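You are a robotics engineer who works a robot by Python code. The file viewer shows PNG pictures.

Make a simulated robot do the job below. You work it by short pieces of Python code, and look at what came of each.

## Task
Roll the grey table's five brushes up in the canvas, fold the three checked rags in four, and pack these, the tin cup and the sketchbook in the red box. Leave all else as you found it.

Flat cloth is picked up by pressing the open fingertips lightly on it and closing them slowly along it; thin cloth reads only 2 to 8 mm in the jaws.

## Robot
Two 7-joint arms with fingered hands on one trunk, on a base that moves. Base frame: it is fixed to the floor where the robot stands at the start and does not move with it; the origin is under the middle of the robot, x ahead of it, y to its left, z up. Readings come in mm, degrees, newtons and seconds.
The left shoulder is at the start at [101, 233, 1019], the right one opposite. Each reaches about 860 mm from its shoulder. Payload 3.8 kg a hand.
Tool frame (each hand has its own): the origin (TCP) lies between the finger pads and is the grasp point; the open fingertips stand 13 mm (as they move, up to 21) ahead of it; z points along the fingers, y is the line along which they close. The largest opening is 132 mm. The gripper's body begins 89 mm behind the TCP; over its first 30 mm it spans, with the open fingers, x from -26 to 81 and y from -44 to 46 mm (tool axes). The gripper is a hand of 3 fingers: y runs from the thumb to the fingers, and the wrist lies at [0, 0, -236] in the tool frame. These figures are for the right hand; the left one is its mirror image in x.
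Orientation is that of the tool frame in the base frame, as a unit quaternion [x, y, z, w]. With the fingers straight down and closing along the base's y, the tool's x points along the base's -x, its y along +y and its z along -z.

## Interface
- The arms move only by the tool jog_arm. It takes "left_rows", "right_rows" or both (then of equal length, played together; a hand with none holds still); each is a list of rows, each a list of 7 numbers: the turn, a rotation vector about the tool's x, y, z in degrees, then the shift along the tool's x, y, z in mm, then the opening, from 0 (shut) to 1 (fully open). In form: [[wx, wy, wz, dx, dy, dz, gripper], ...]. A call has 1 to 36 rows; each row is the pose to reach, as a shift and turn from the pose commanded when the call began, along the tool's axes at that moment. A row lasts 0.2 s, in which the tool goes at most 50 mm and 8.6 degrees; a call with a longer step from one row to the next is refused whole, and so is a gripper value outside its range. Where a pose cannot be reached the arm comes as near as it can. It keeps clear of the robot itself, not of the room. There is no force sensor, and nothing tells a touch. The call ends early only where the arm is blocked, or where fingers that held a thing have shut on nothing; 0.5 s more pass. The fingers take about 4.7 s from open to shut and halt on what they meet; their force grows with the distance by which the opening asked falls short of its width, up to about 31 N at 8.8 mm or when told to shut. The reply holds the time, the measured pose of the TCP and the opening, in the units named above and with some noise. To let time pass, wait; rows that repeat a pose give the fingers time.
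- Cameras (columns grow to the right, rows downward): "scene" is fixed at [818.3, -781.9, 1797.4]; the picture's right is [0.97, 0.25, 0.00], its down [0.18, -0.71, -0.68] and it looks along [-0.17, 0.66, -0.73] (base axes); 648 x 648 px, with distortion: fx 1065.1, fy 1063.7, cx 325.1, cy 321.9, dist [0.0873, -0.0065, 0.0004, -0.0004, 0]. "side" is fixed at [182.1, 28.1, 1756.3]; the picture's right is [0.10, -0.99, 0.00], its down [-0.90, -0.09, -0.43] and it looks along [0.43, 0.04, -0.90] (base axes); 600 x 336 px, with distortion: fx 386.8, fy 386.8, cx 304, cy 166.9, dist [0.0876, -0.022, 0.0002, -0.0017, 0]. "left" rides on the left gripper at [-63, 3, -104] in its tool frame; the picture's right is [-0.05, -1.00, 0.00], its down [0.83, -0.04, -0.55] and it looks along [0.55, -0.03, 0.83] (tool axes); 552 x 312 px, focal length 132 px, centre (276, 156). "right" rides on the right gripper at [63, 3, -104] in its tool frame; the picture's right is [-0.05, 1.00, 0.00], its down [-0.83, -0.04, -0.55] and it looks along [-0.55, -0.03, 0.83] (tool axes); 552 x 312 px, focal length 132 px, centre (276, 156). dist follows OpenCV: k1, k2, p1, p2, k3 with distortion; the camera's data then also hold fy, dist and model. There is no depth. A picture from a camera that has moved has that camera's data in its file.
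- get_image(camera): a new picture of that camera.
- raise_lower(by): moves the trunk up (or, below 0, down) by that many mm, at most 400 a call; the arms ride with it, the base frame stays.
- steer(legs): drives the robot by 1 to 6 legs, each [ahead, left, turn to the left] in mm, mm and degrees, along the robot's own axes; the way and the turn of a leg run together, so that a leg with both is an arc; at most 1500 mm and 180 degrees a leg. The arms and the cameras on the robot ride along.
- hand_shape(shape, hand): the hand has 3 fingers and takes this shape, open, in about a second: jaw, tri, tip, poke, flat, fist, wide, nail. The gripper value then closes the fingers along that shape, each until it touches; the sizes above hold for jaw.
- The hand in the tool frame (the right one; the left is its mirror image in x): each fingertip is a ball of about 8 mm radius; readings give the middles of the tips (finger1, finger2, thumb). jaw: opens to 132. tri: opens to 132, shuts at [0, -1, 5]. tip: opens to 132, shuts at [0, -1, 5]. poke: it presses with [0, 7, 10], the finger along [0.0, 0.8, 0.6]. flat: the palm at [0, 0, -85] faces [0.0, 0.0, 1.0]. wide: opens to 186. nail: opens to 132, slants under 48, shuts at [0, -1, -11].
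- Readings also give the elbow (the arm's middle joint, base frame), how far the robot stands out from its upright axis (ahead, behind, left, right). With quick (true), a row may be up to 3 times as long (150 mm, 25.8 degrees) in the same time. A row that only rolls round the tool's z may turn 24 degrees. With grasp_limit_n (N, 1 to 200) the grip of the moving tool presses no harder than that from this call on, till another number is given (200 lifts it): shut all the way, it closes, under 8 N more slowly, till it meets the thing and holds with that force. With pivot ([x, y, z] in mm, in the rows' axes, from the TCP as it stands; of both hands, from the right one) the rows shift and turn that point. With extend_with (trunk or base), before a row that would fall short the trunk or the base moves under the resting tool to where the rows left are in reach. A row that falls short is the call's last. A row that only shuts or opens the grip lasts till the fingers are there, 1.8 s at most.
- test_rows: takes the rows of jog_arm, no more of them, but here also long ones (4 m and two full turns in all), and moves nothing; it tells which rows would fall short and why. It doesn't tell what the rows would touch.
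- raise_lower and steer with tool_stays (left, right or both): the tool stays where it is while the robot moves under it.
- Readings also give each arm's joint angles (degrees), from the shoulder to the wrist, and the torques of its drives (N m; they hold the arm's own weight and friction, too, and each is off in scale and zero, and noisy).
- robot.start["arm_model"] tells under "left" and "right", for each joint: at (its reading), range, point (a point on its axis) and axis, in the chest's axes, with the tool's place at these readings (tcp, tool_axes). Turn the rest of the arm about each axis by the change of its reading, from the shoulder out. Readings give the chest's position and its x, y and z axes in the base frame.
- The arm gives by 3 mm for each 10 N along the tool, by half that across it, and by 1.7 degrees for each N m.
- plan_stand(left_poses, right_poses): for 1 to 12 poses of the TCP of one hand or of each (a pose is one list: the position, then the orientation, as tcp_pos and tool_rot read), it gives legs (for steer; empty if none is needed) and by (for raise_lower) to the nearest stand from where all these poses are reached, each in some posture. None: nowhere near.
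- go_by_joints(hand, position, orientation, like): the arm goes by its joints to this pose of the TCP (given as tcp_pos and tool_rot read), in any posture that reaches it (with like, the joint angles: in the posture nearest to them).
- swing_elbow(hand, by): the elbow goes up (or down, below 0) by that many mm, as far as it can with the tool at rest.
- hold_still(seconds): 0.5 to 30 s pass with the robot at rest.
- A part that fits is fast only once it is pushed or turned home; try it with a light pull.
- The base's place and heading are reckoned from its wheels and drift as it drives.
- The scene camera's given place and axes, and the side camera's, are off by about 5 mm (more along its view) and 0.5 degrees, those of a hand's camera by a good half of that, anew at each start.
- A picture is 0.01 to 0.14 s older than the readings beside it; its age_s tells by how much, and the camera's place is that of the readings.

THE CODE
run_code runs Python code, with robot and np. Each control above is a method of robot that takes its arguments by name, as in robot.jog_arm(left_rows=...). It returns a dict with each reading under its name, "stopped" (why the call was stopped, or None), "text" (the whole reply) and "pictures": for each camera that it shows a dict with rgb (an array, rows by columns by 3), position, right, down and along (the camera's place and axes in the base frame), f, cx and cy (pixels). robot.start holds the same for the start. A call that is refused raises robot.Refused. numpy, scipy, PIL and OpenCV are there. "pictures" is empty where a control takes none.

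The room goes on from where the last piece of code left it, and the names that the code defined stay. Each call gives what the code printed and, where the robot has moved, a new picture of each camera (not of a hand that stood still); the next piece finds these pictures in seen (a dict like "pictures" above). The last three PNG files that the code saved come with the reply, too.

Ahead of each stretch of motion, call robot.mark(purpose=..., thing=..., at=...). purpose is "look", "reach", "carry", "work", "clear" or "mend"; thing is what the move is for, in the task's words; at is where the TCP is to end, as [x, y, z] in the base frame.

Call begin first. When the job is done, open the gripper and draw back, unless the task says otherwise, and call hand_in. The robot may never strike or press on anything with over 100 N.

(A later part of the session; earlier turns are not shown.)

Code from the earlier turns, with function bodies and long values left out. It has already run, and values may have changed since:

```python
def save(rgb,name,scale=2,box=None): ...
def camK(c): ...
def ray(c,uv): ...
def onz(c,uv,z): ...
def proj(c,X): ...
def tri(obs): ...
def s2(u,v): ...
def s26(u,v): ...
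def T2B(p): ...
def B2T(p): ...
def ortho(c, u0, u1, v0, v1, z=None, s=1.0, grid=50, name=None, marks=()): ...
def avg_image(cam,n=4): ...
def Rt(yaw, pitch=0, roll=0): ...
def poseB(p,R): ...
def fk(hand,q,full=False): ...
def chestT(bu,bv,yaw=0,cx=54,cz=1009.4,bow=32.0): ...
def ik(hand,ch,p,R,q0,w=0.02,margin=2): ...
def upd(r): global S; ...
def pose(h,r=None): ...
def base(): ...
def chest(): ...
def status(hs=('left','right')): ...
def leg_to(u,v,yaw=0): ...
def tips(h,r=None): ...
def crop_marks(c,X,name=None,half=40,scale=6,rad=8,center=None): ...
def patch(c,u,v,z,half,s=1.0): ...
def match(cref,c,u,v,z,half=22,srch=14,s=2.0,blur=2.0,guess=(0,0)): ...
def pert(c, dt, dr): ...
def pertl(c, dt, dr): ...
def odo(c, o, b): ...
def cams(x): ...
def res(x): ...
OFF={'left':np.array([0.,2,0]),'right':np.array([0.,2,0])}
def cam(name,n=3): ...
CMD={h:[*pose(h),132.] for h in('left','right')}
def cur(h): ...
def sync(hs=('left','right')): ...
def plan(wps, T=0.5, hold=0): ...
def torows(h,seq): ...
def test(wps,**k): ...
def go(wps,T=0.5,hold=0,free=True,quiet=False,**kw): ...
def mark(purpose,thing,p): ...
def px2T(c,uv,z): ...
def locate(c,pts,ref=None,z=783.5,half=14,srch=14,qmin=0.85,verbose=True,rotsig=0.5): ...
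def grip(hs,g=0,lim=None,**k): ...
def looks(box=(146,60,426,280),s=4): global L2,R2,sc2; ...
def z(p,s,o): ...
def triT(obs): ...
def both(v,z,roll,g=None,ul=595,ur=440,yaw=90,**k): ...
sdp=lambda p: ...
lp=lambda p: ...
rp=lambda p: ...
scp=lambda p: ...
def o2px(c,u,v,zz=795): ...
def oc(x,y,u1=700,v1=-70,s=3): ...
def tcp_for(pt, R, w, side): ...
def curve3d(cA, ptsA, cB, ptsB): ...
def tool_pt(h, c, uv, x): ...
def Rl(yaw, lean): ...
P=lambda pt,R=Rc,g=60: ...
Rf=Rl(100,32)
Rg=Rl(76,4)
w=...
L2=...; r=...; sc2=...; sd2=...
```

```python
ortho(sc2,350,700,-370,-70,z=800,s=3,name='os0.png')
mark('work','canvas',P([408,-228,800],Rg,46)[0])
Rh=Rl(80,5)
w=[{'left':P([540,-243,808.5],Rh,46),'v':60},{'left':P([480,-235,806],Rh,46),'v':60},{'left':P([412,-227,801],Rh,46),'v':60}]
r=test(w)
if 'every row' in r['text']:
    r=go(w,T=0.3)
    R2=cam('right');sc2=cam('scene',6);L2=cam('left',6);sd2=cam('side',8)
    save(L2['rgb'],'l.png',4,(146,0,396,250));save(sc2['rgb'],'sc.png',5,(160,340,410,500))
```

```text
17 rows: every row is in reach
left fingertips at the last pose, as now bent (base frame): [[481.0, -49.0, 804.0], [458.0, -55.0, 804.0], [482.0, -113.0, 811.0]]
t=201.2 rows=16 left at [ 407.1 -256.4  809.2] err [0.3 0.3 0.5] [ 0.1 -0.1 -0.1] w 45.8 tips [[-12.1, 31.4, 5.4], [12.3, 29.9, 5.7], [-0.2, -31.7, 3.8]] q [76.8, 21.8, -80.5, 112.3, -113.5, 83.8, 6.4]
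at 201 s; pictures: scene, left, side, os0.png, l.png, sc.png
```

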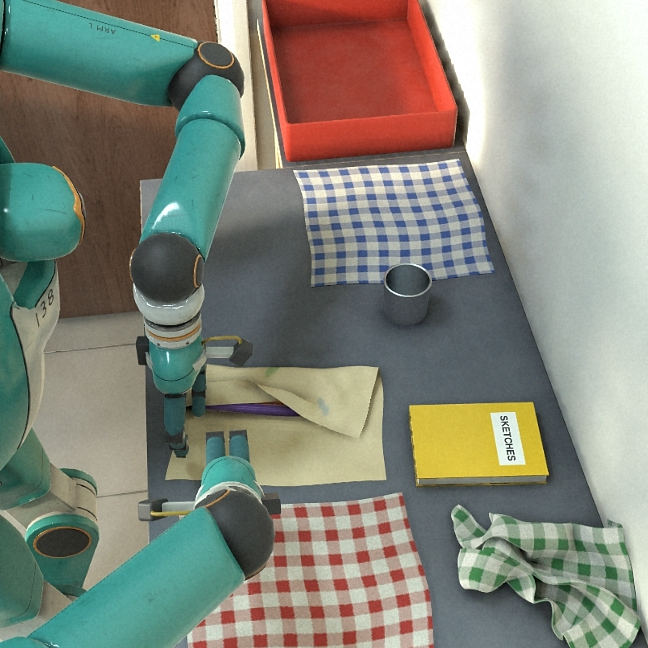

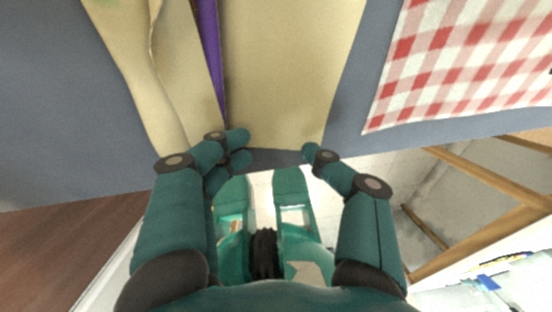

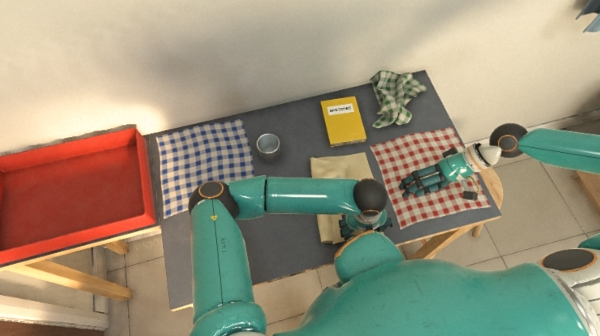

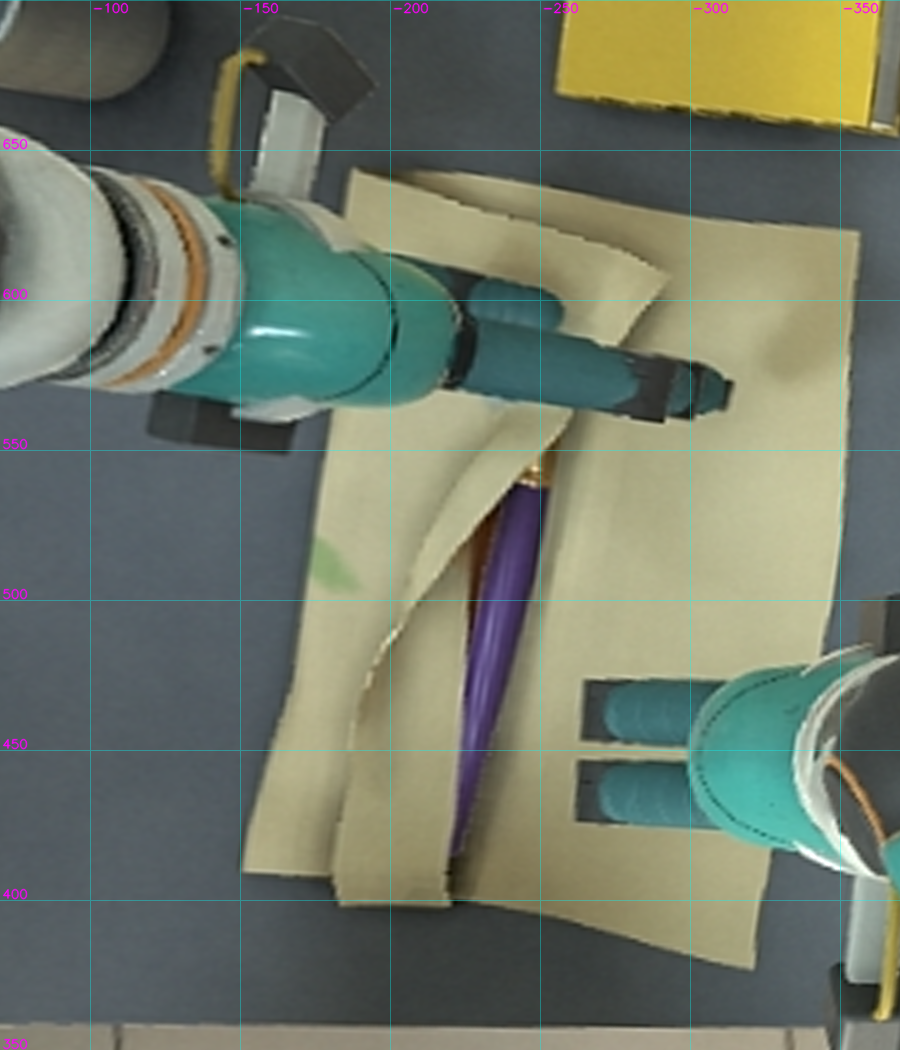

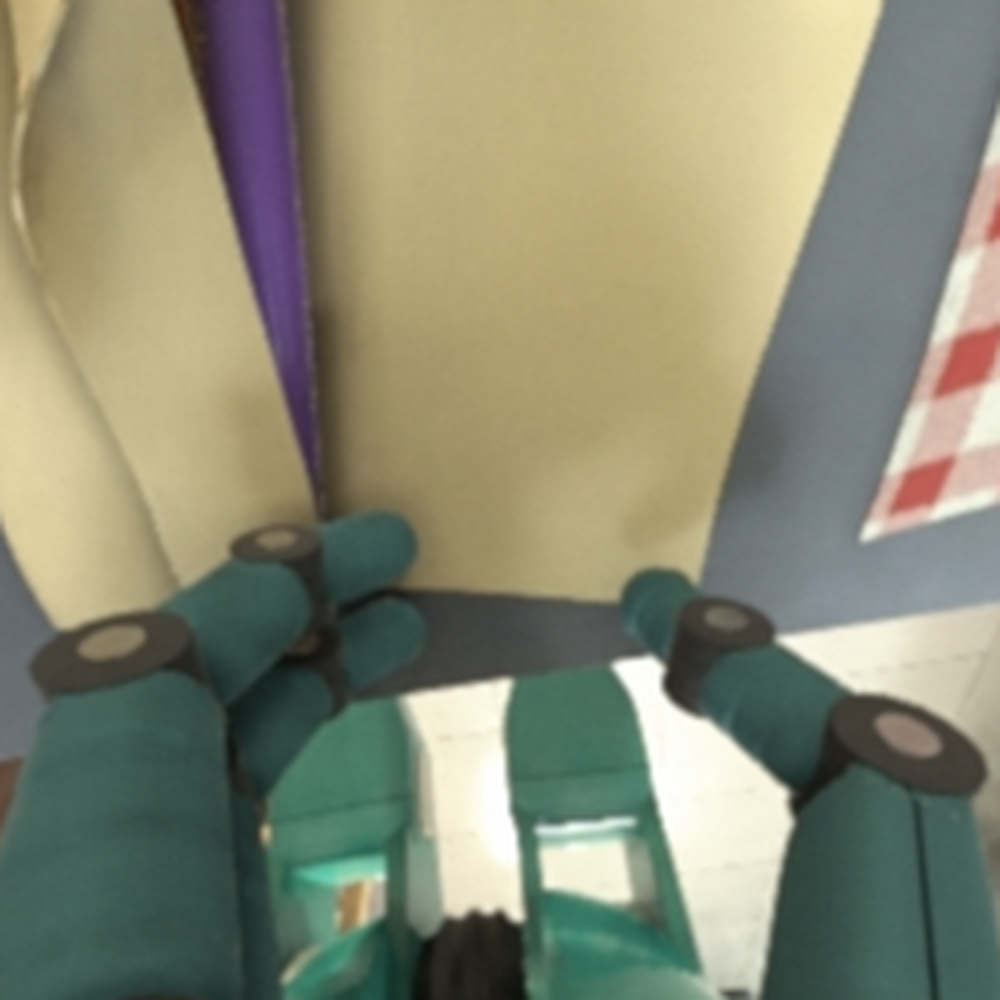

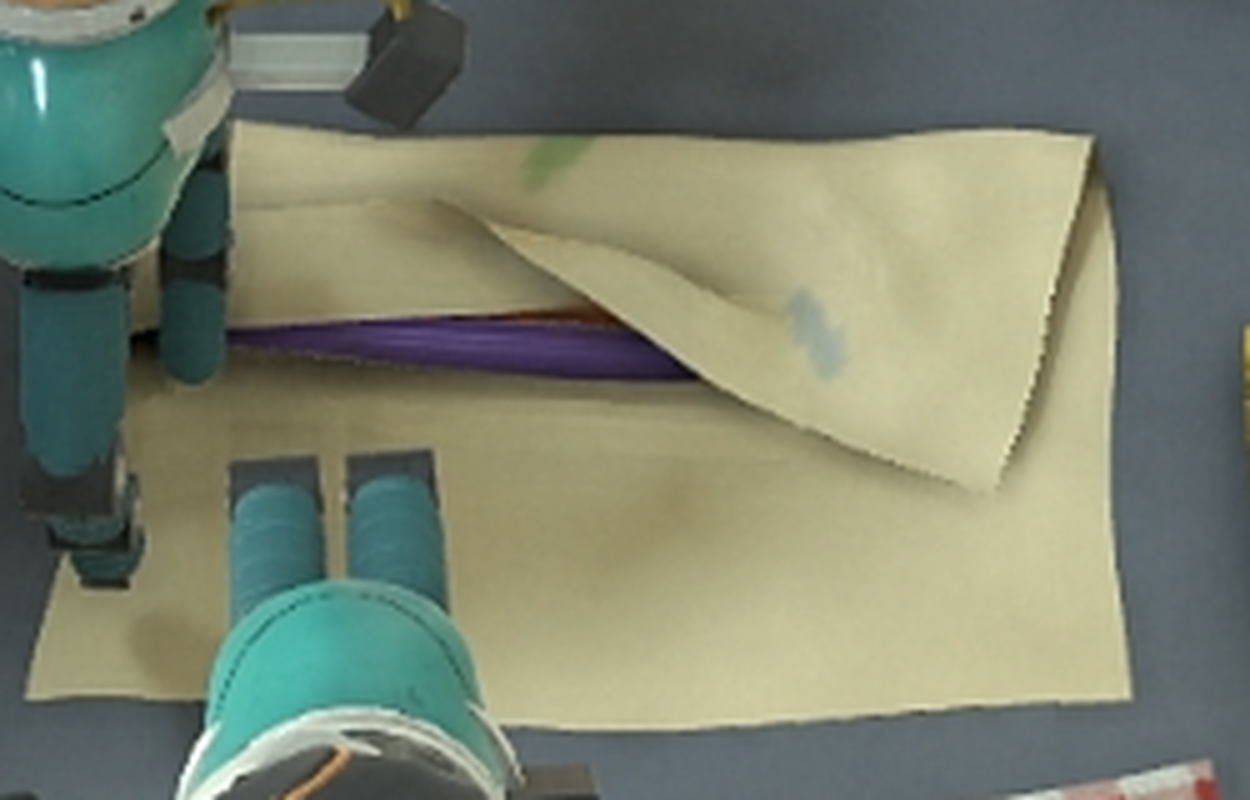

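```python
Ri=Rl(84,38)
mark('work','canvas',P([432,-248,803],Rl(84,20),46)[0])
w=[{'left':P([425,-222,835],Rl(81,12),46)},{'left':P([500,-185,836],Rl(83,30),46)},{'left':P([522,-186,812],Ri,46),'v':100},{'left':P([512,-206,809],Ri,46),'v':50},{'left':P([470,-208,807],Ri,46),'v':50},{'left':P([438,-206,804.5],Ri,46),'v':50}]
r=test(w)
if 'every row' in r['text']:
    r=go(w,T=0.3)
    R2=cam('right');sc2=cam('scene',6);L2=cam('left',6);sd2=cam('side',8)
    save(L2['rgb'],'l.png',4,(146,0,396,250));save(sc2['rgb'],'sc.png',5,(160,320,410,480))
```

```text
17 rows: every row is in reach
left fingertips at the last pose, as now bent (base frame): [[497.0, -19.0, 807.0], [474.0, -26.0, 808.0], [499.0, -69.0, 847.0]]
t=204.9 rows=16 left at [ 435.6 -226.9  827.3] err [-0.2  0.1 -0. ] [0.1 0.1 0.1] w 46.0 tips [[-12.1, 31.4, 5.4], [12.3, 29.9, 5.7], [-0.2, -31.7, 3.8]] q [55.5, 45.5, -66.6, 121.9, -112.2, 54.2, -14.8]
at 205 s; pictures: scene, left, side, l.png, sc.png
```

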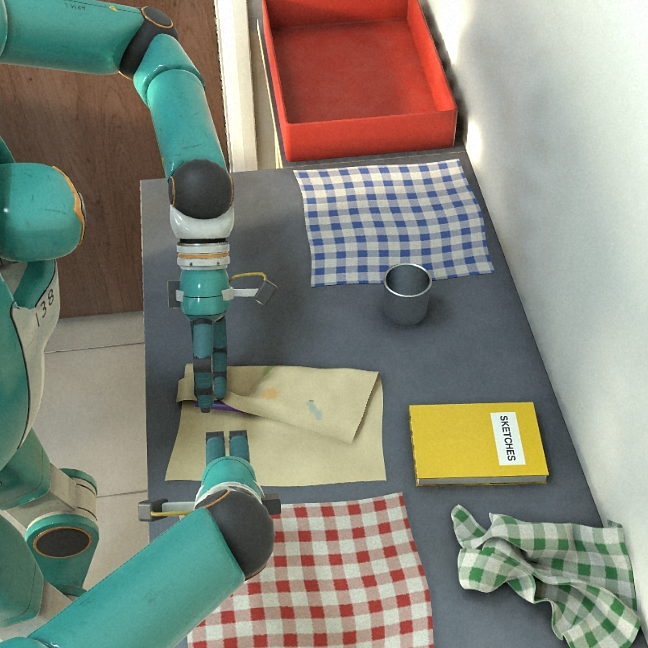

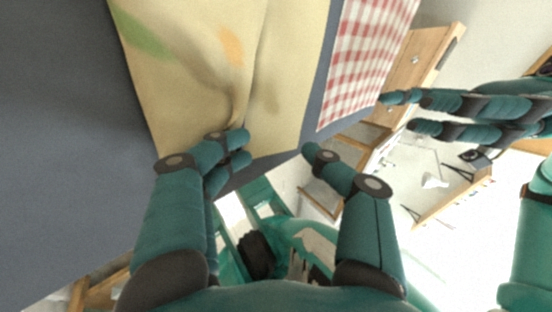

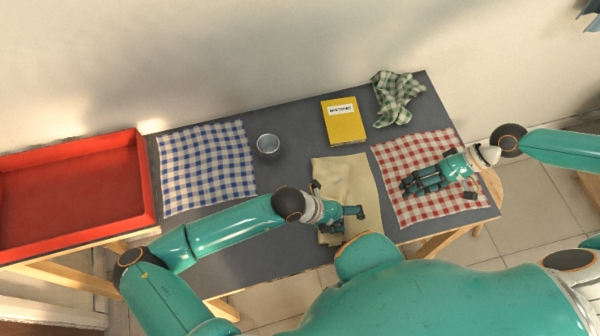

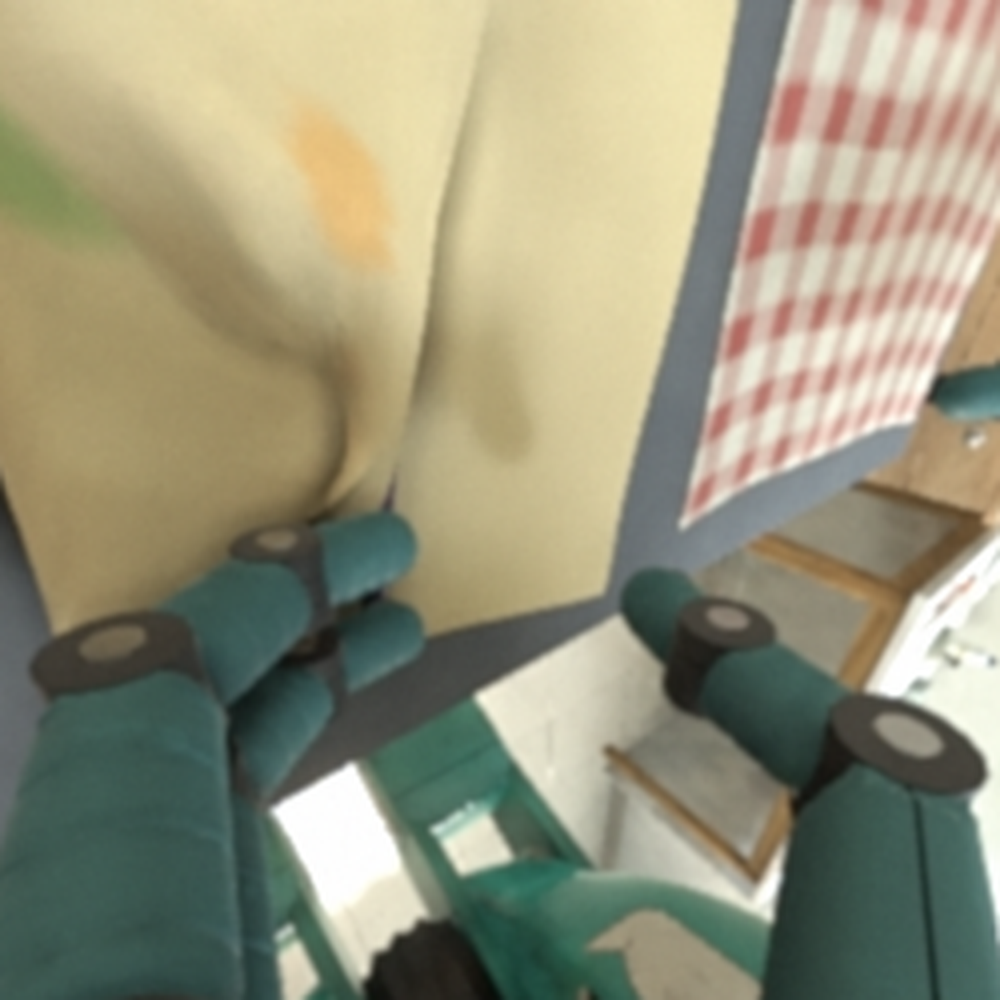

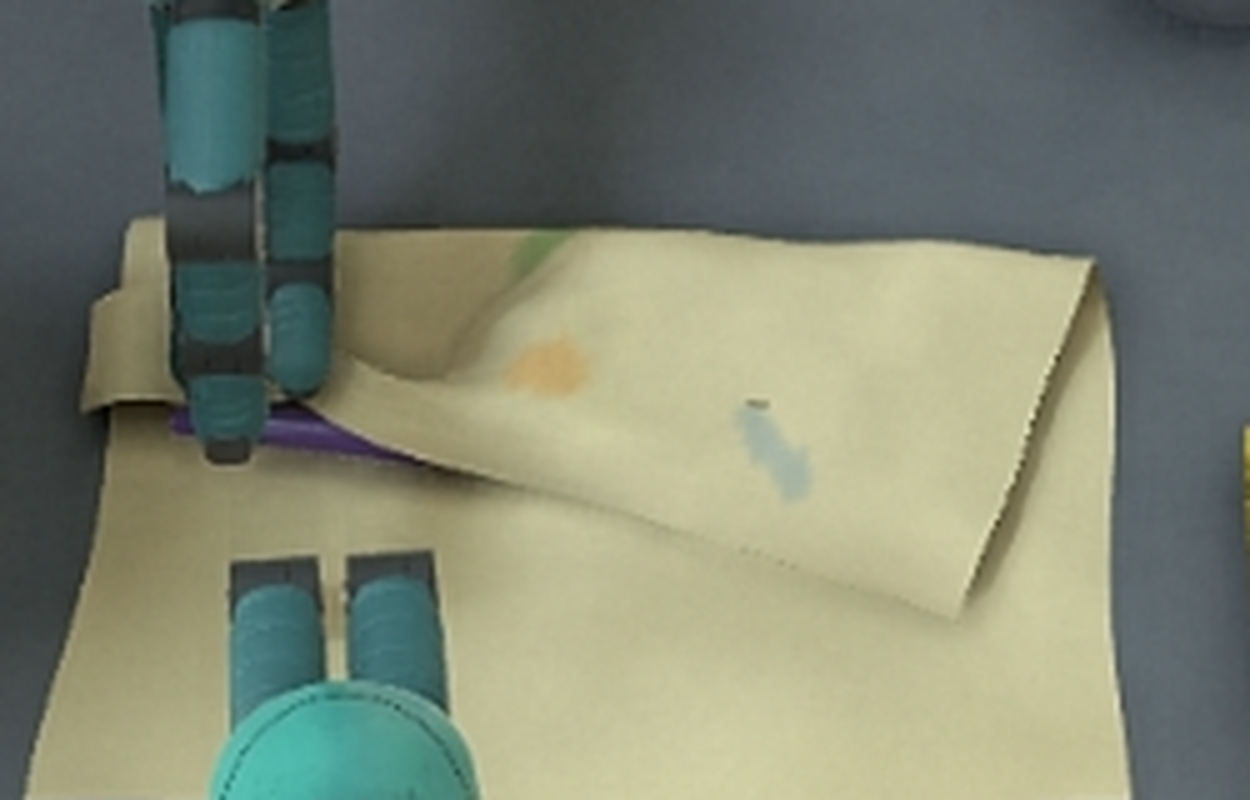

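```python
Rj=Rl(72,6)
mark('work','canvas',P([408,-243,801],Rj,46)[0])
w=[{'left':P([445,-200,830],Rl(82,28),46),'v':100},{'left':P([484,-180,828],Rl(75,10),46)},{'left':P([484,-186,807],Rj,46),'v':80},{'left':P([474,-210,805],Rj,46),'v':50},{'left':P([448,-218,803],Rj,46),'v':50},{'left':P([424,-226,802],Rj,46),'v':50},{'left':P([410,-243,801],Rj,46),'v':50}]
r=test(w)
if 'every row' in r['text']:
    r=go(w,T=0.3)
    R2=cam('right');sc2=cam('scene',6);L2=cam('left',6);sd2=cam('side',8)
    save(L2['rgb'],'l.png',4,(146,0,396,250));save(sc2['rgb'],'sc.png',5,(160,340,410,500));save(R2['rgb'],'r.png',5,(226,40,366,220))
```

```text
18 rows: every row is in reach
left fingertips at the last pose, as now bent (base frame): [[485.0, -66.0, 804.0], [462.0, -69.0, 804.0], [478.0, -129.0, 812.0]]
t=208.5 rows=17 left at [ 400.4 -271.5  809.3] err [-0.3 -0.   0.1] [-0.3 -0.2  0. ] w 46.0 tips [[-12.1, 31.4, 5.4], [12.3, 29.9, 5.7], [-0.2, -31.7, 3.8]] q [76.0, 19.8, -79.6, 111.0, -113.7, 83.6, -1.6]
at 209 s; pictures: scene, left, side, l.png, sc.png, r.png
```

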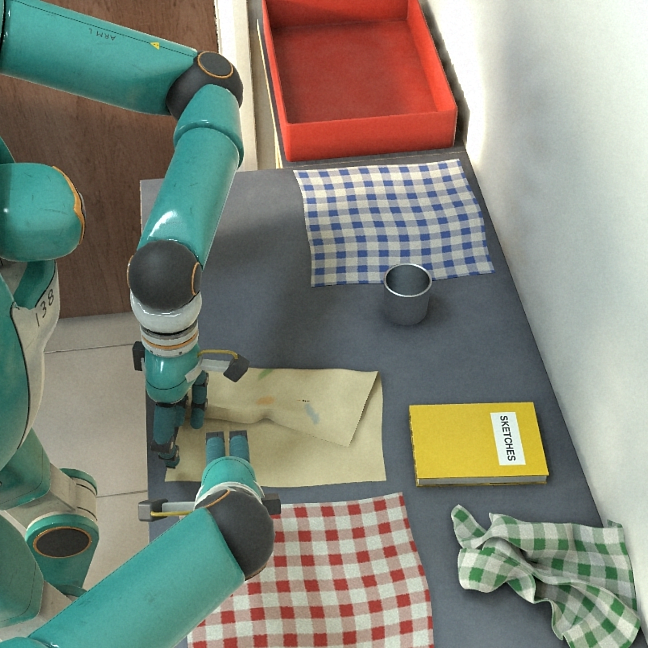

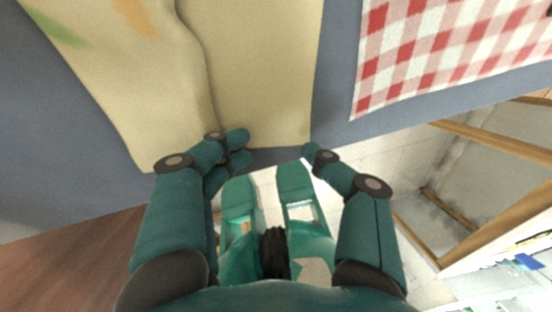

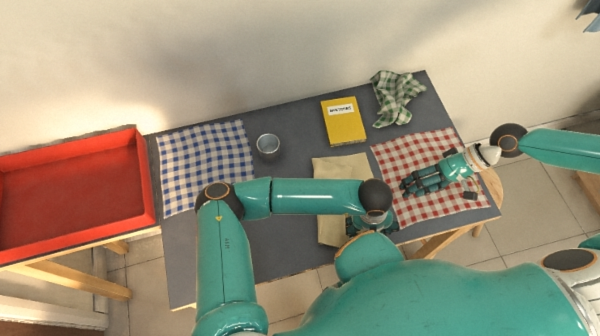

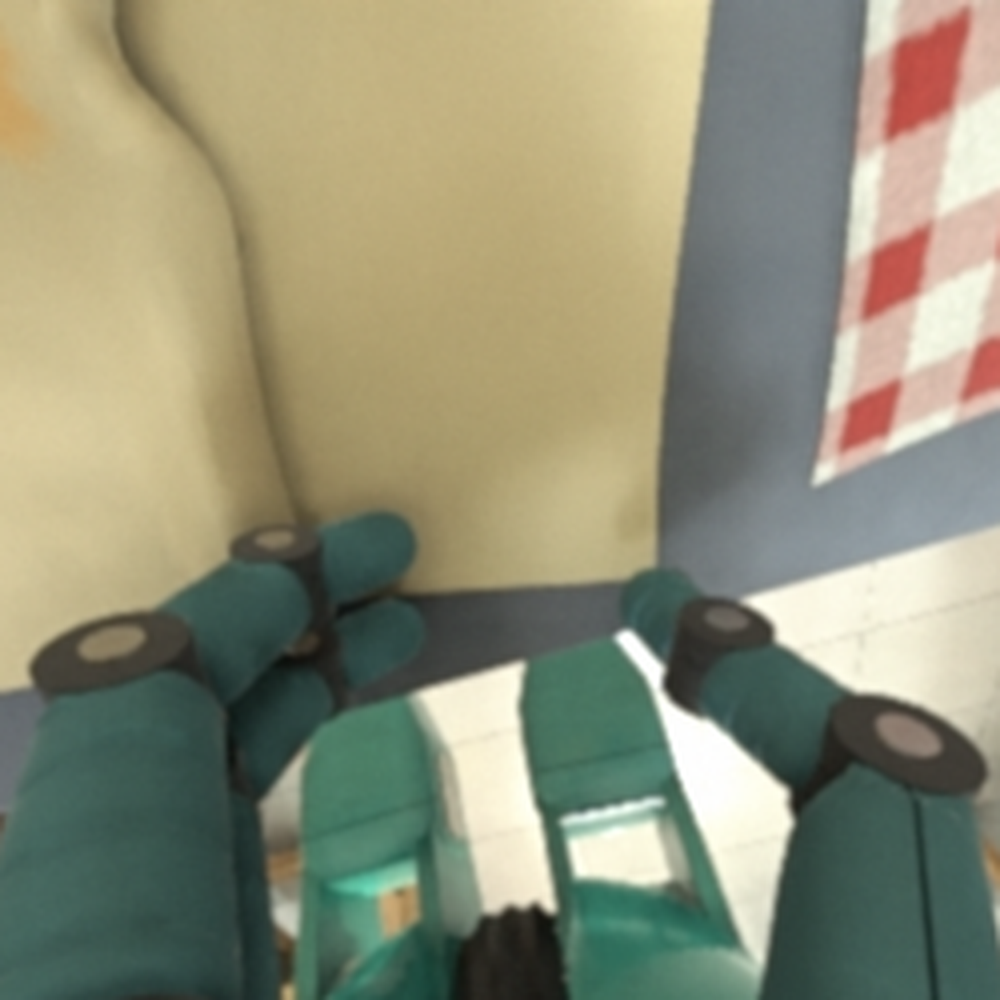

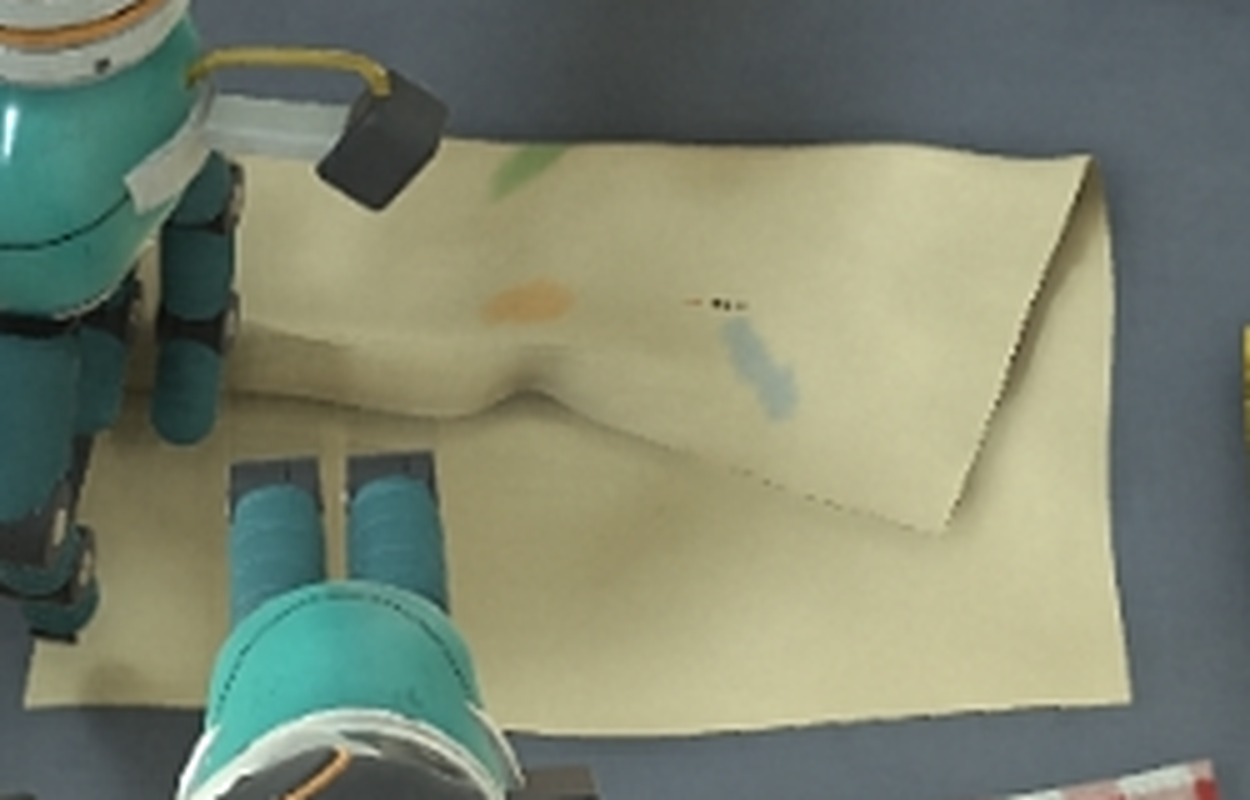

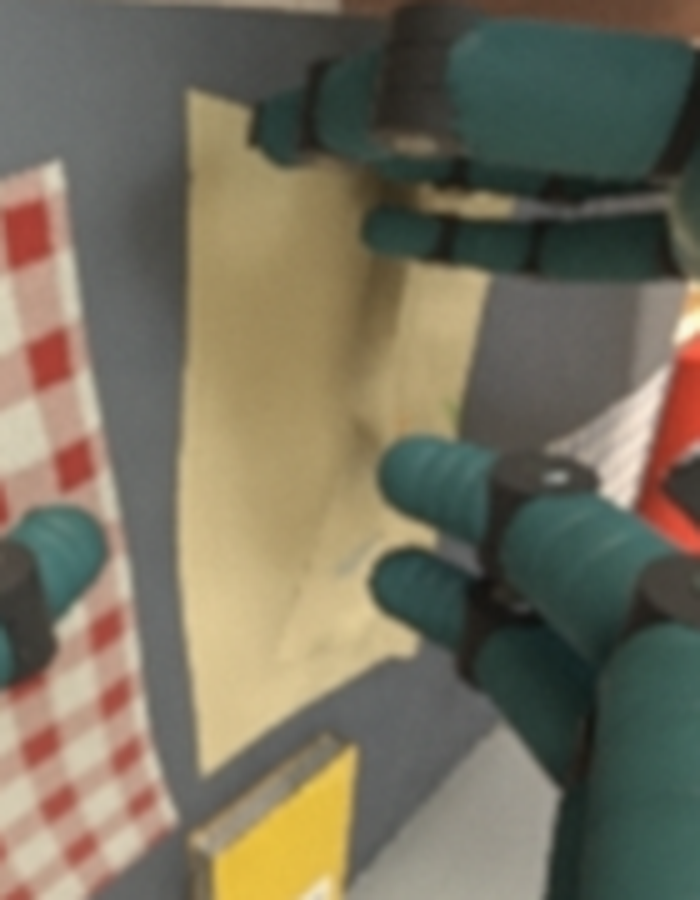

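```python
ortho(sc2,350,700,-390,-110,z=785,s=3,name='os.png');
```

```text
at 209 s; pictures: os.png
```

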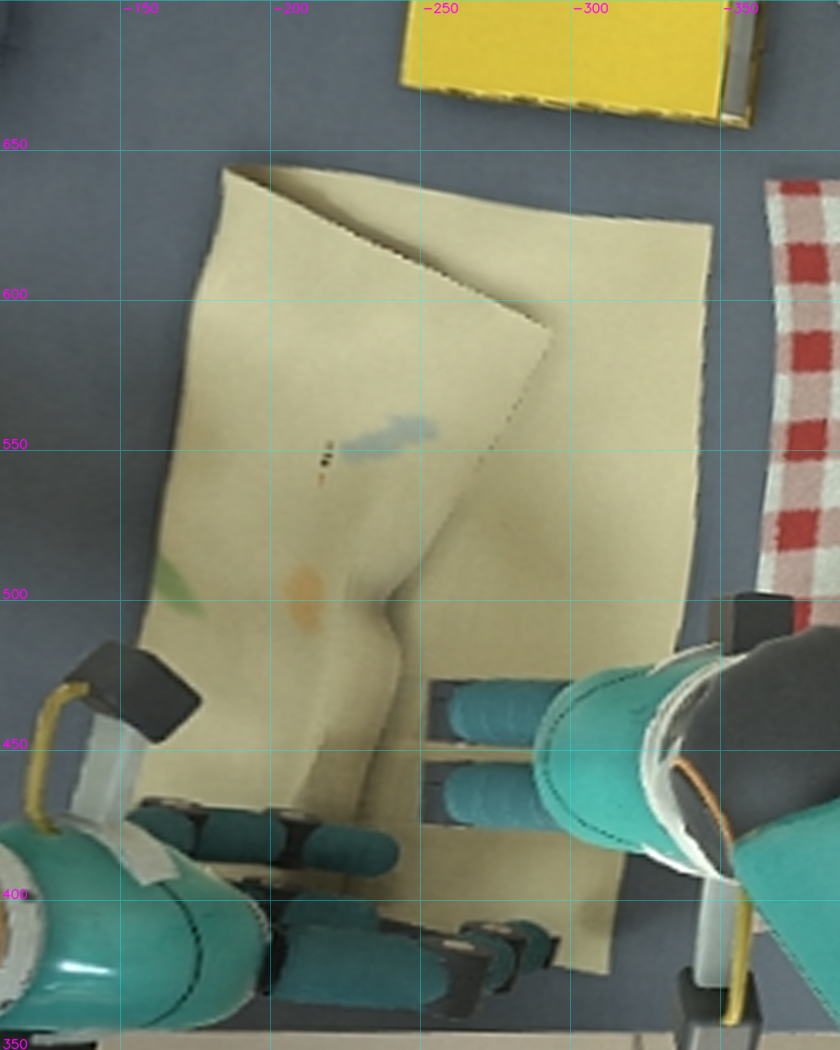

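```python
Rk=Rl(86,-1.5)
pk=tcp_for([597,-338,795],Rk,34,-1);print(pk)
mark('reach','canvas',pk)
w=[{'left':([420,-275,835],Rl(76,5),44),'v':120},{'left':([pk[0]-5,pk[1],835],Rk,34)},{'left':(pk,Rk,34),'v':80}]
r=test(w)
if 'every row' in r['text']:
    r=go(w,T=0.35)
    L2=cam('left',6);sc2=cam('scene',6)
    tp=B2T(tips('left'))-OFF['left'];print(tp)
    ortho(L2,520,680,-390,-230,z=788,s=5,grid=20,name='ol.png',marks=tp)
    save(L2['rgb'],'l.png',4,(146,0,396,250))
```

```text
[ 598.7 -313.5  800.6]
10 rows: every row is in reach
left fingertips at the last pose, as now bent (base frame): [[677.0, -29.0, 799.0], [654.0, -37.0, 799.0], [685.0, -92.0, 798.0]]
t=210.9 rows=10 left at [ 598.5 -314.3  799.6] err [-0.2 -0.8 -1. ] [-0.1  0.2 -0.4] w 35.3 tips [[-12.0, 25.2, 5.2], [11.8, 24.6, 6.4], [-0.3, -26.1, 4.4]] q [86.3, 3.1, -75.5, 53.0, -104.4, 81.8, -26.6]
[[ 612.4 -289.9  795. ]
 [ 588.6 -288.7  793.9]
 [ 596.8 -340.2  794.5]]
at 211 s; pictures: scene, left, side, ol.png, l.png
```

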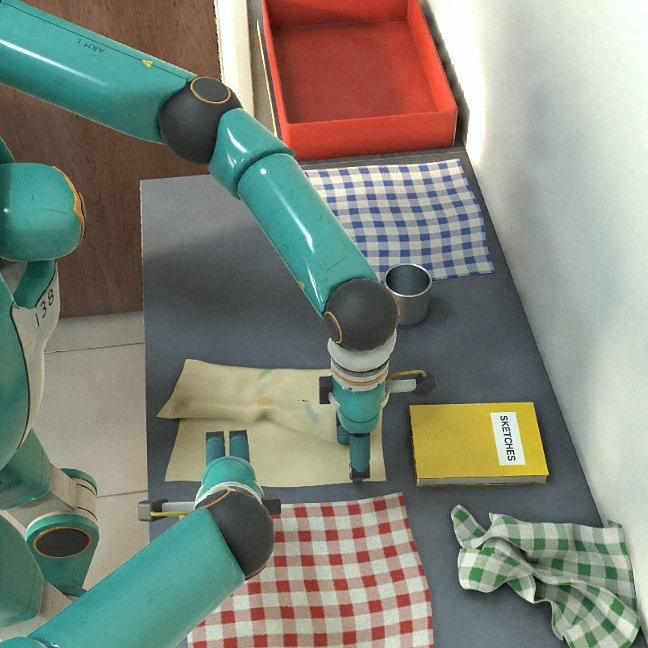

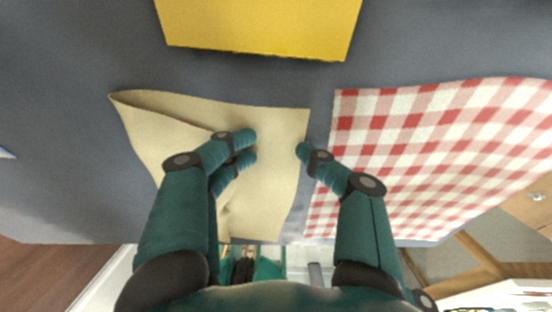

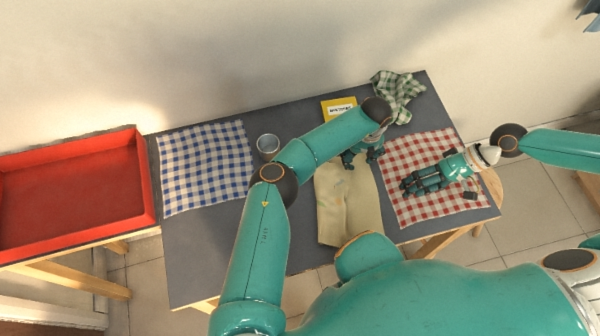

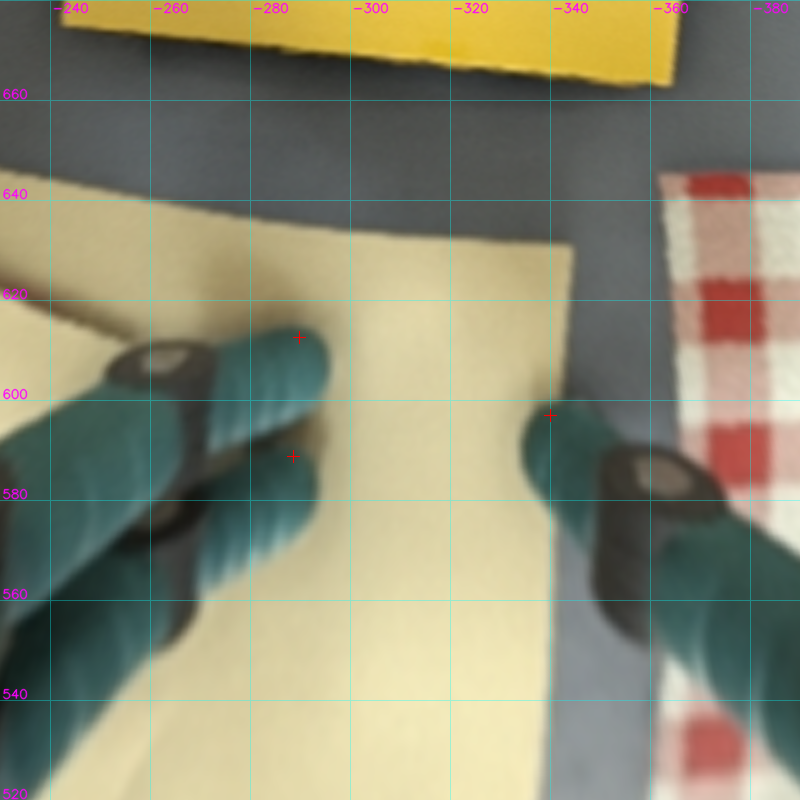

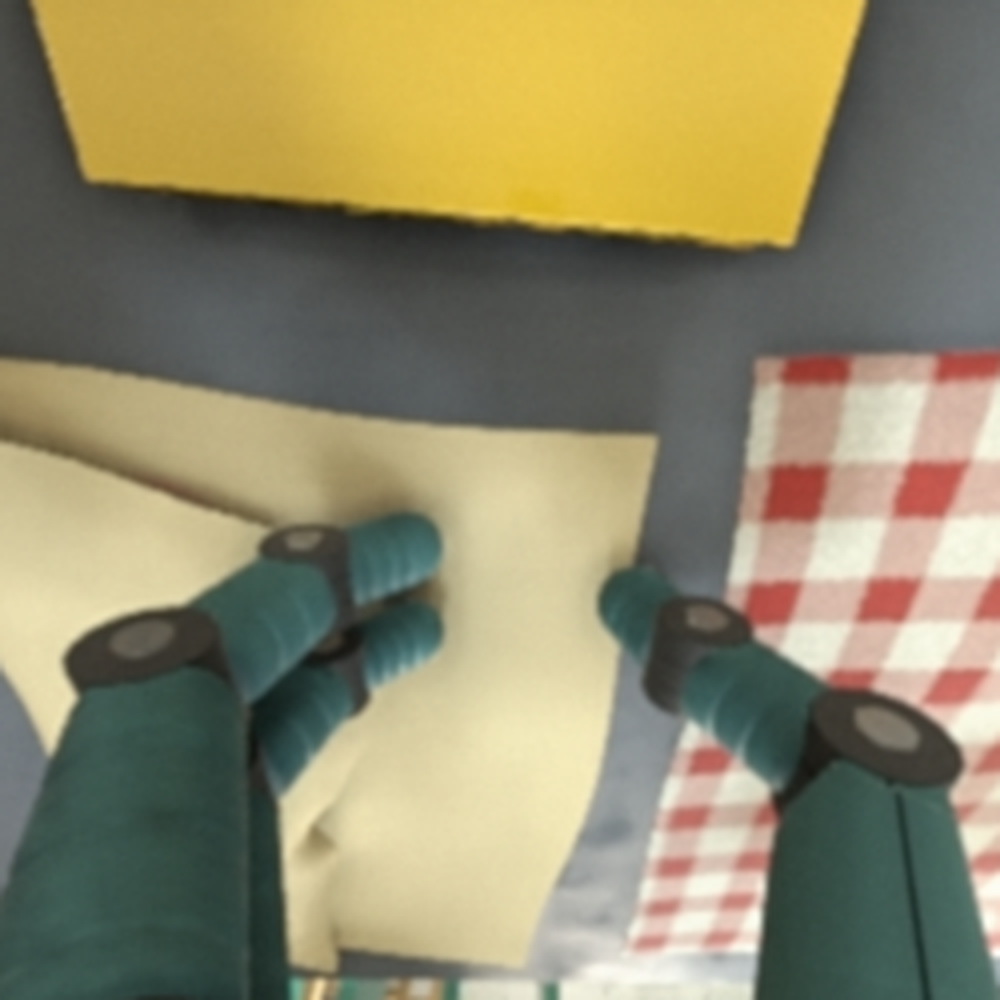

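```python
mark('work','canvas',[599.5,-298,791.5])
r=go([{'left':([599,-307.5,797],Rl(86,-2),34),'t':0.25},{'left':([599,-307.5,791.3],Rl(86,-2),34),'t':0.3}],T=0.2,free=False)
r=go([{'left':([599.6,-298,791.3],Rl(86,-4),16),'gv':18}],T=0.0,free=False)
r=grip('left',0,10)
L2=cam('left',6);sc2=cam('scene',6)
save(L2['rgb'],'l.png',4,(146,0,396,250));save(sc2['rgb'],'sc.png',5,(160,340,410,500))
```

```text
t=212.0 rows=4 left at [ 599.  -309.4  795.8] err [ 0.  -1.9  4.5] [-0.5  0.   0.1] w 35.0 tips [[-12.0, 25.2, 5.2], [11.4, 26.0, 4.6], [-0.3, -26.1, 4.4]] q [85.7, 3.6, -75.9, 53.4, -104.6, 81.4, -26.3]
t=213.5 rows=5 left at [ 599.4 -297.9  793.4] err [-0.2  0.1  2.1] [-0.2 -0.  -0. ] w 13.7 tips [[-12.6, 9.8, 2.9], [12.4, 8.6, 2.5], [0.6, -8.9, 1.1]] q [85.9, 4.1, -77.0, 54.0, -105.0, 82.8, -25.9]
t=214.2 rows=1 left at [ 599.7 -299.   794.2] err [ 0.1 -1.   2.9] [-0.3  0.  -0. ] w 6.7 tips [[-11.9, 9.4, 4.4], [12.0, 5.6, 2.6], [-0.1, -7.4, 1.9]] q [86.0, 4.0, -76.9, 53.9, -104.9, 82.8, -26.0]
at 214 s; pictures: scene, left, side, l.png, sc.png
```

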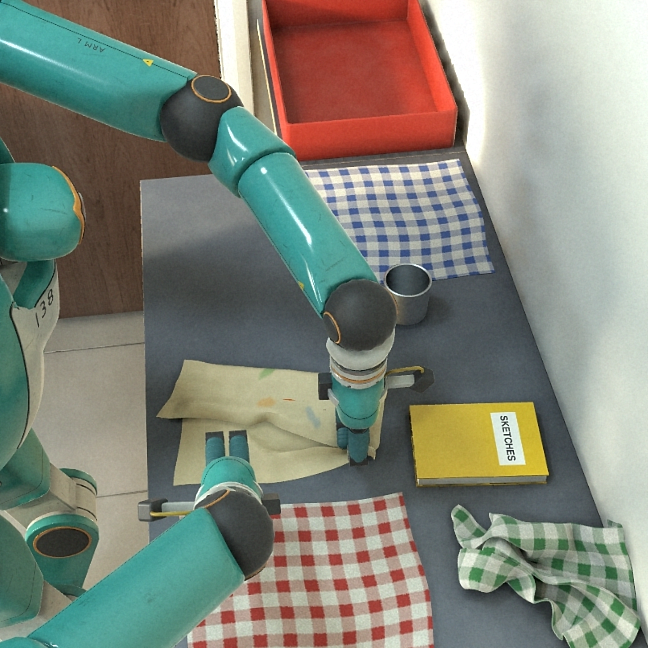

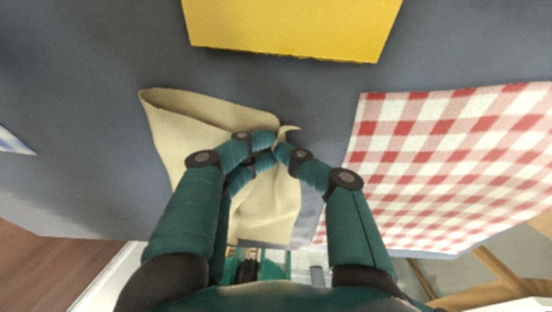

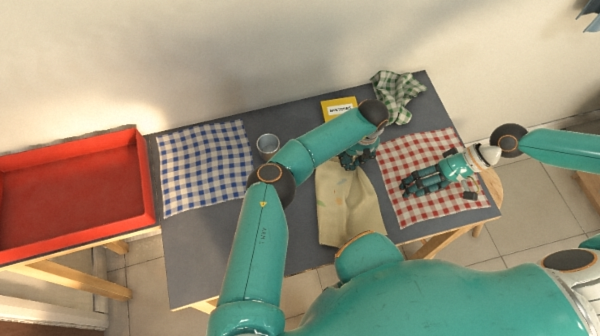

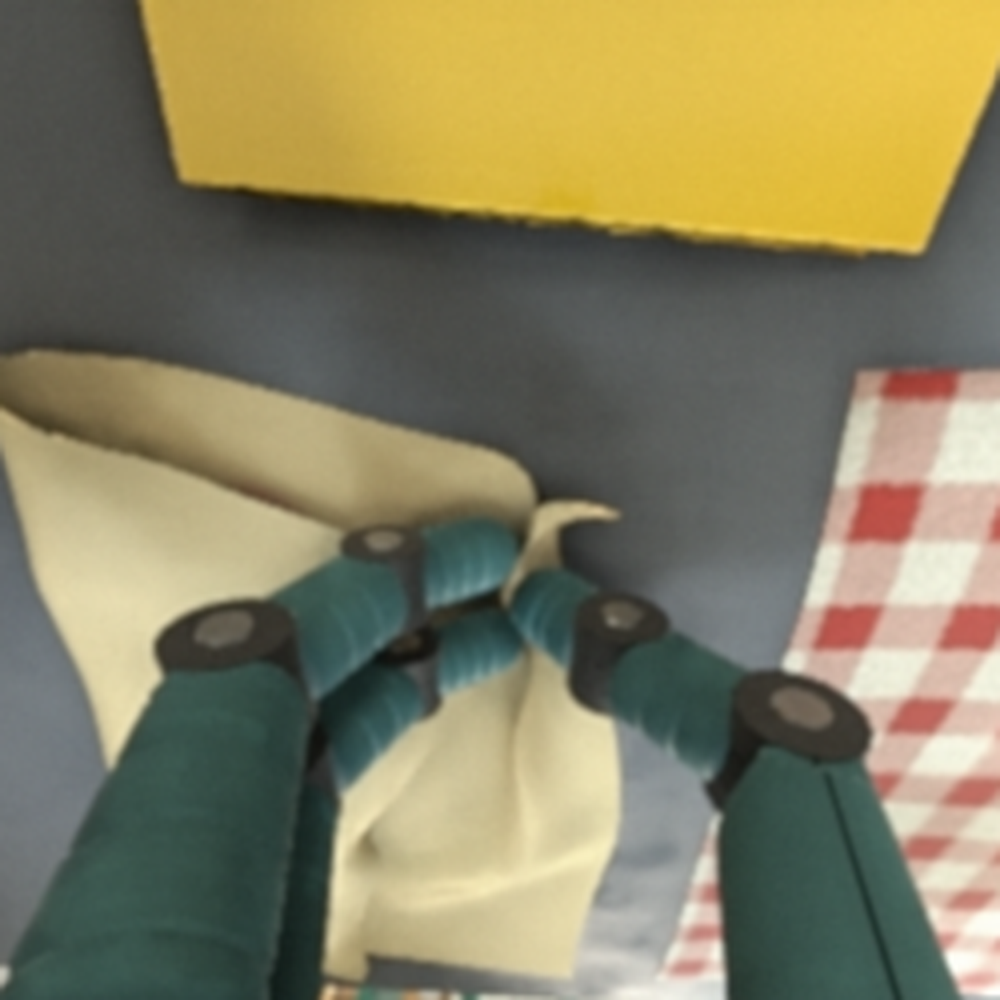

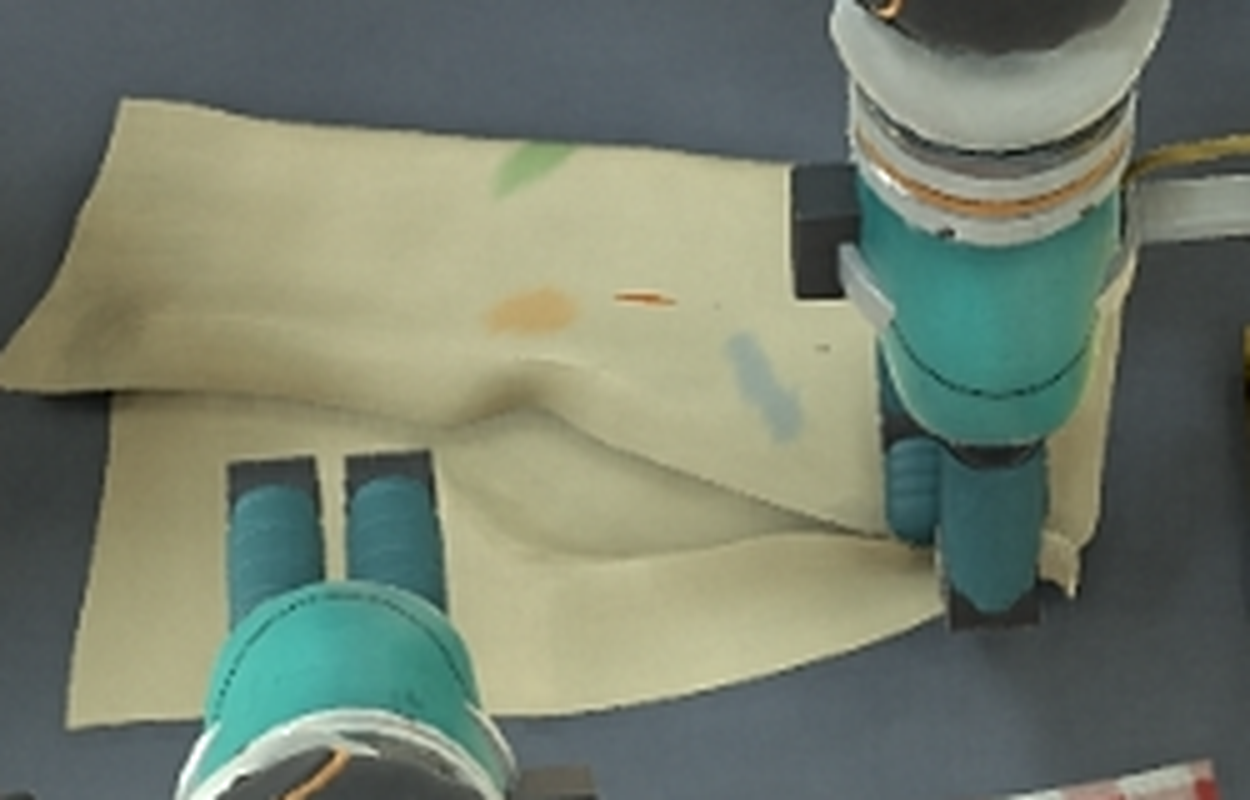

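```python
PT=lambda pt,R,g:(tcp_for(pt,R,g,-1),R,g)
Rm=Rl(98,-52)
mark('work','canvas',[596,-276,862])
w=[{'left':([599,-296,812],Rl(86,4),None),'right':PT([490,-395,835],Rl(92,-48),55),'v':100},
   {'left':([598,-285,845],Rl(87,28),None),'right':PT([535,-365,812],Rm,60)},
   {'left':([596,-276,862],Rl(88,45),None),'right':PT([543,-352,794],Rm,60),'v':80}]
r=test(w)
if 'every row' in r['text']:
    r=go(w,T=0.4)
    print(B2T(tips('right'))-OFF['right'])
    R2=cam('right',6);sc2=cam('scene',6);L2=cam('left',6);sd2=cam('side',8)
    save(R2['rgb'],'r.png',4,(156,20,406,290));save(sc2['rgb'],'sc.png',5,(160,340,410,500));save(sd2['rgb'],'sd.png',10,(295,145,405,255))
```

```text
10 rows: every row is in reach
left fingertips at the last pose, as now bent (base frame): [[668.0, -21.0, 856.0], [646.0, -30.0, 859.0], [661.0, -34.0, 868.0]]
right fingertips at the last pose, as now bent (base frame): [[604.0, -90.0, 849.0], [624.0, -77.0, 848.0], [635.0, -119.0, 798.0]]
t=216.5 rows=9 left at [ 596.4 -275.6  862. ] err [0.4 0.4 0. ] [0.2 0.  0.1] w 0.0 tips [[-12.6, 6.9, 3.5], [11.5, 3.8, 3.3], [0.1, -3.9, 2.2]] q [63.2, 33.0, -55.8, 88.5, -92.5, 55.7, -38.3]
t=216.5 rows=9 right at [ 540.1 -332.8  827. ] err [-0.2  0.1  0.2] [ 0.1 -0.1  0.1] w 58.7 tips [[12.4, 37.3, 4.8], [-12.7, 36.8, 5.8], [-0.4, -38.8, 3.7]] q [46.4, 60.8, -53.8, 94.7, 120.4, -56.6, -81.0]
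[[ 524.  -308.1  853.4]
 [ 548.8 -304.1  852.5]
 [ 543.5 -353.5  794.1]]
at 216 s; pictures: scene, right, left, side, r.png, sc.png, sd.png
```

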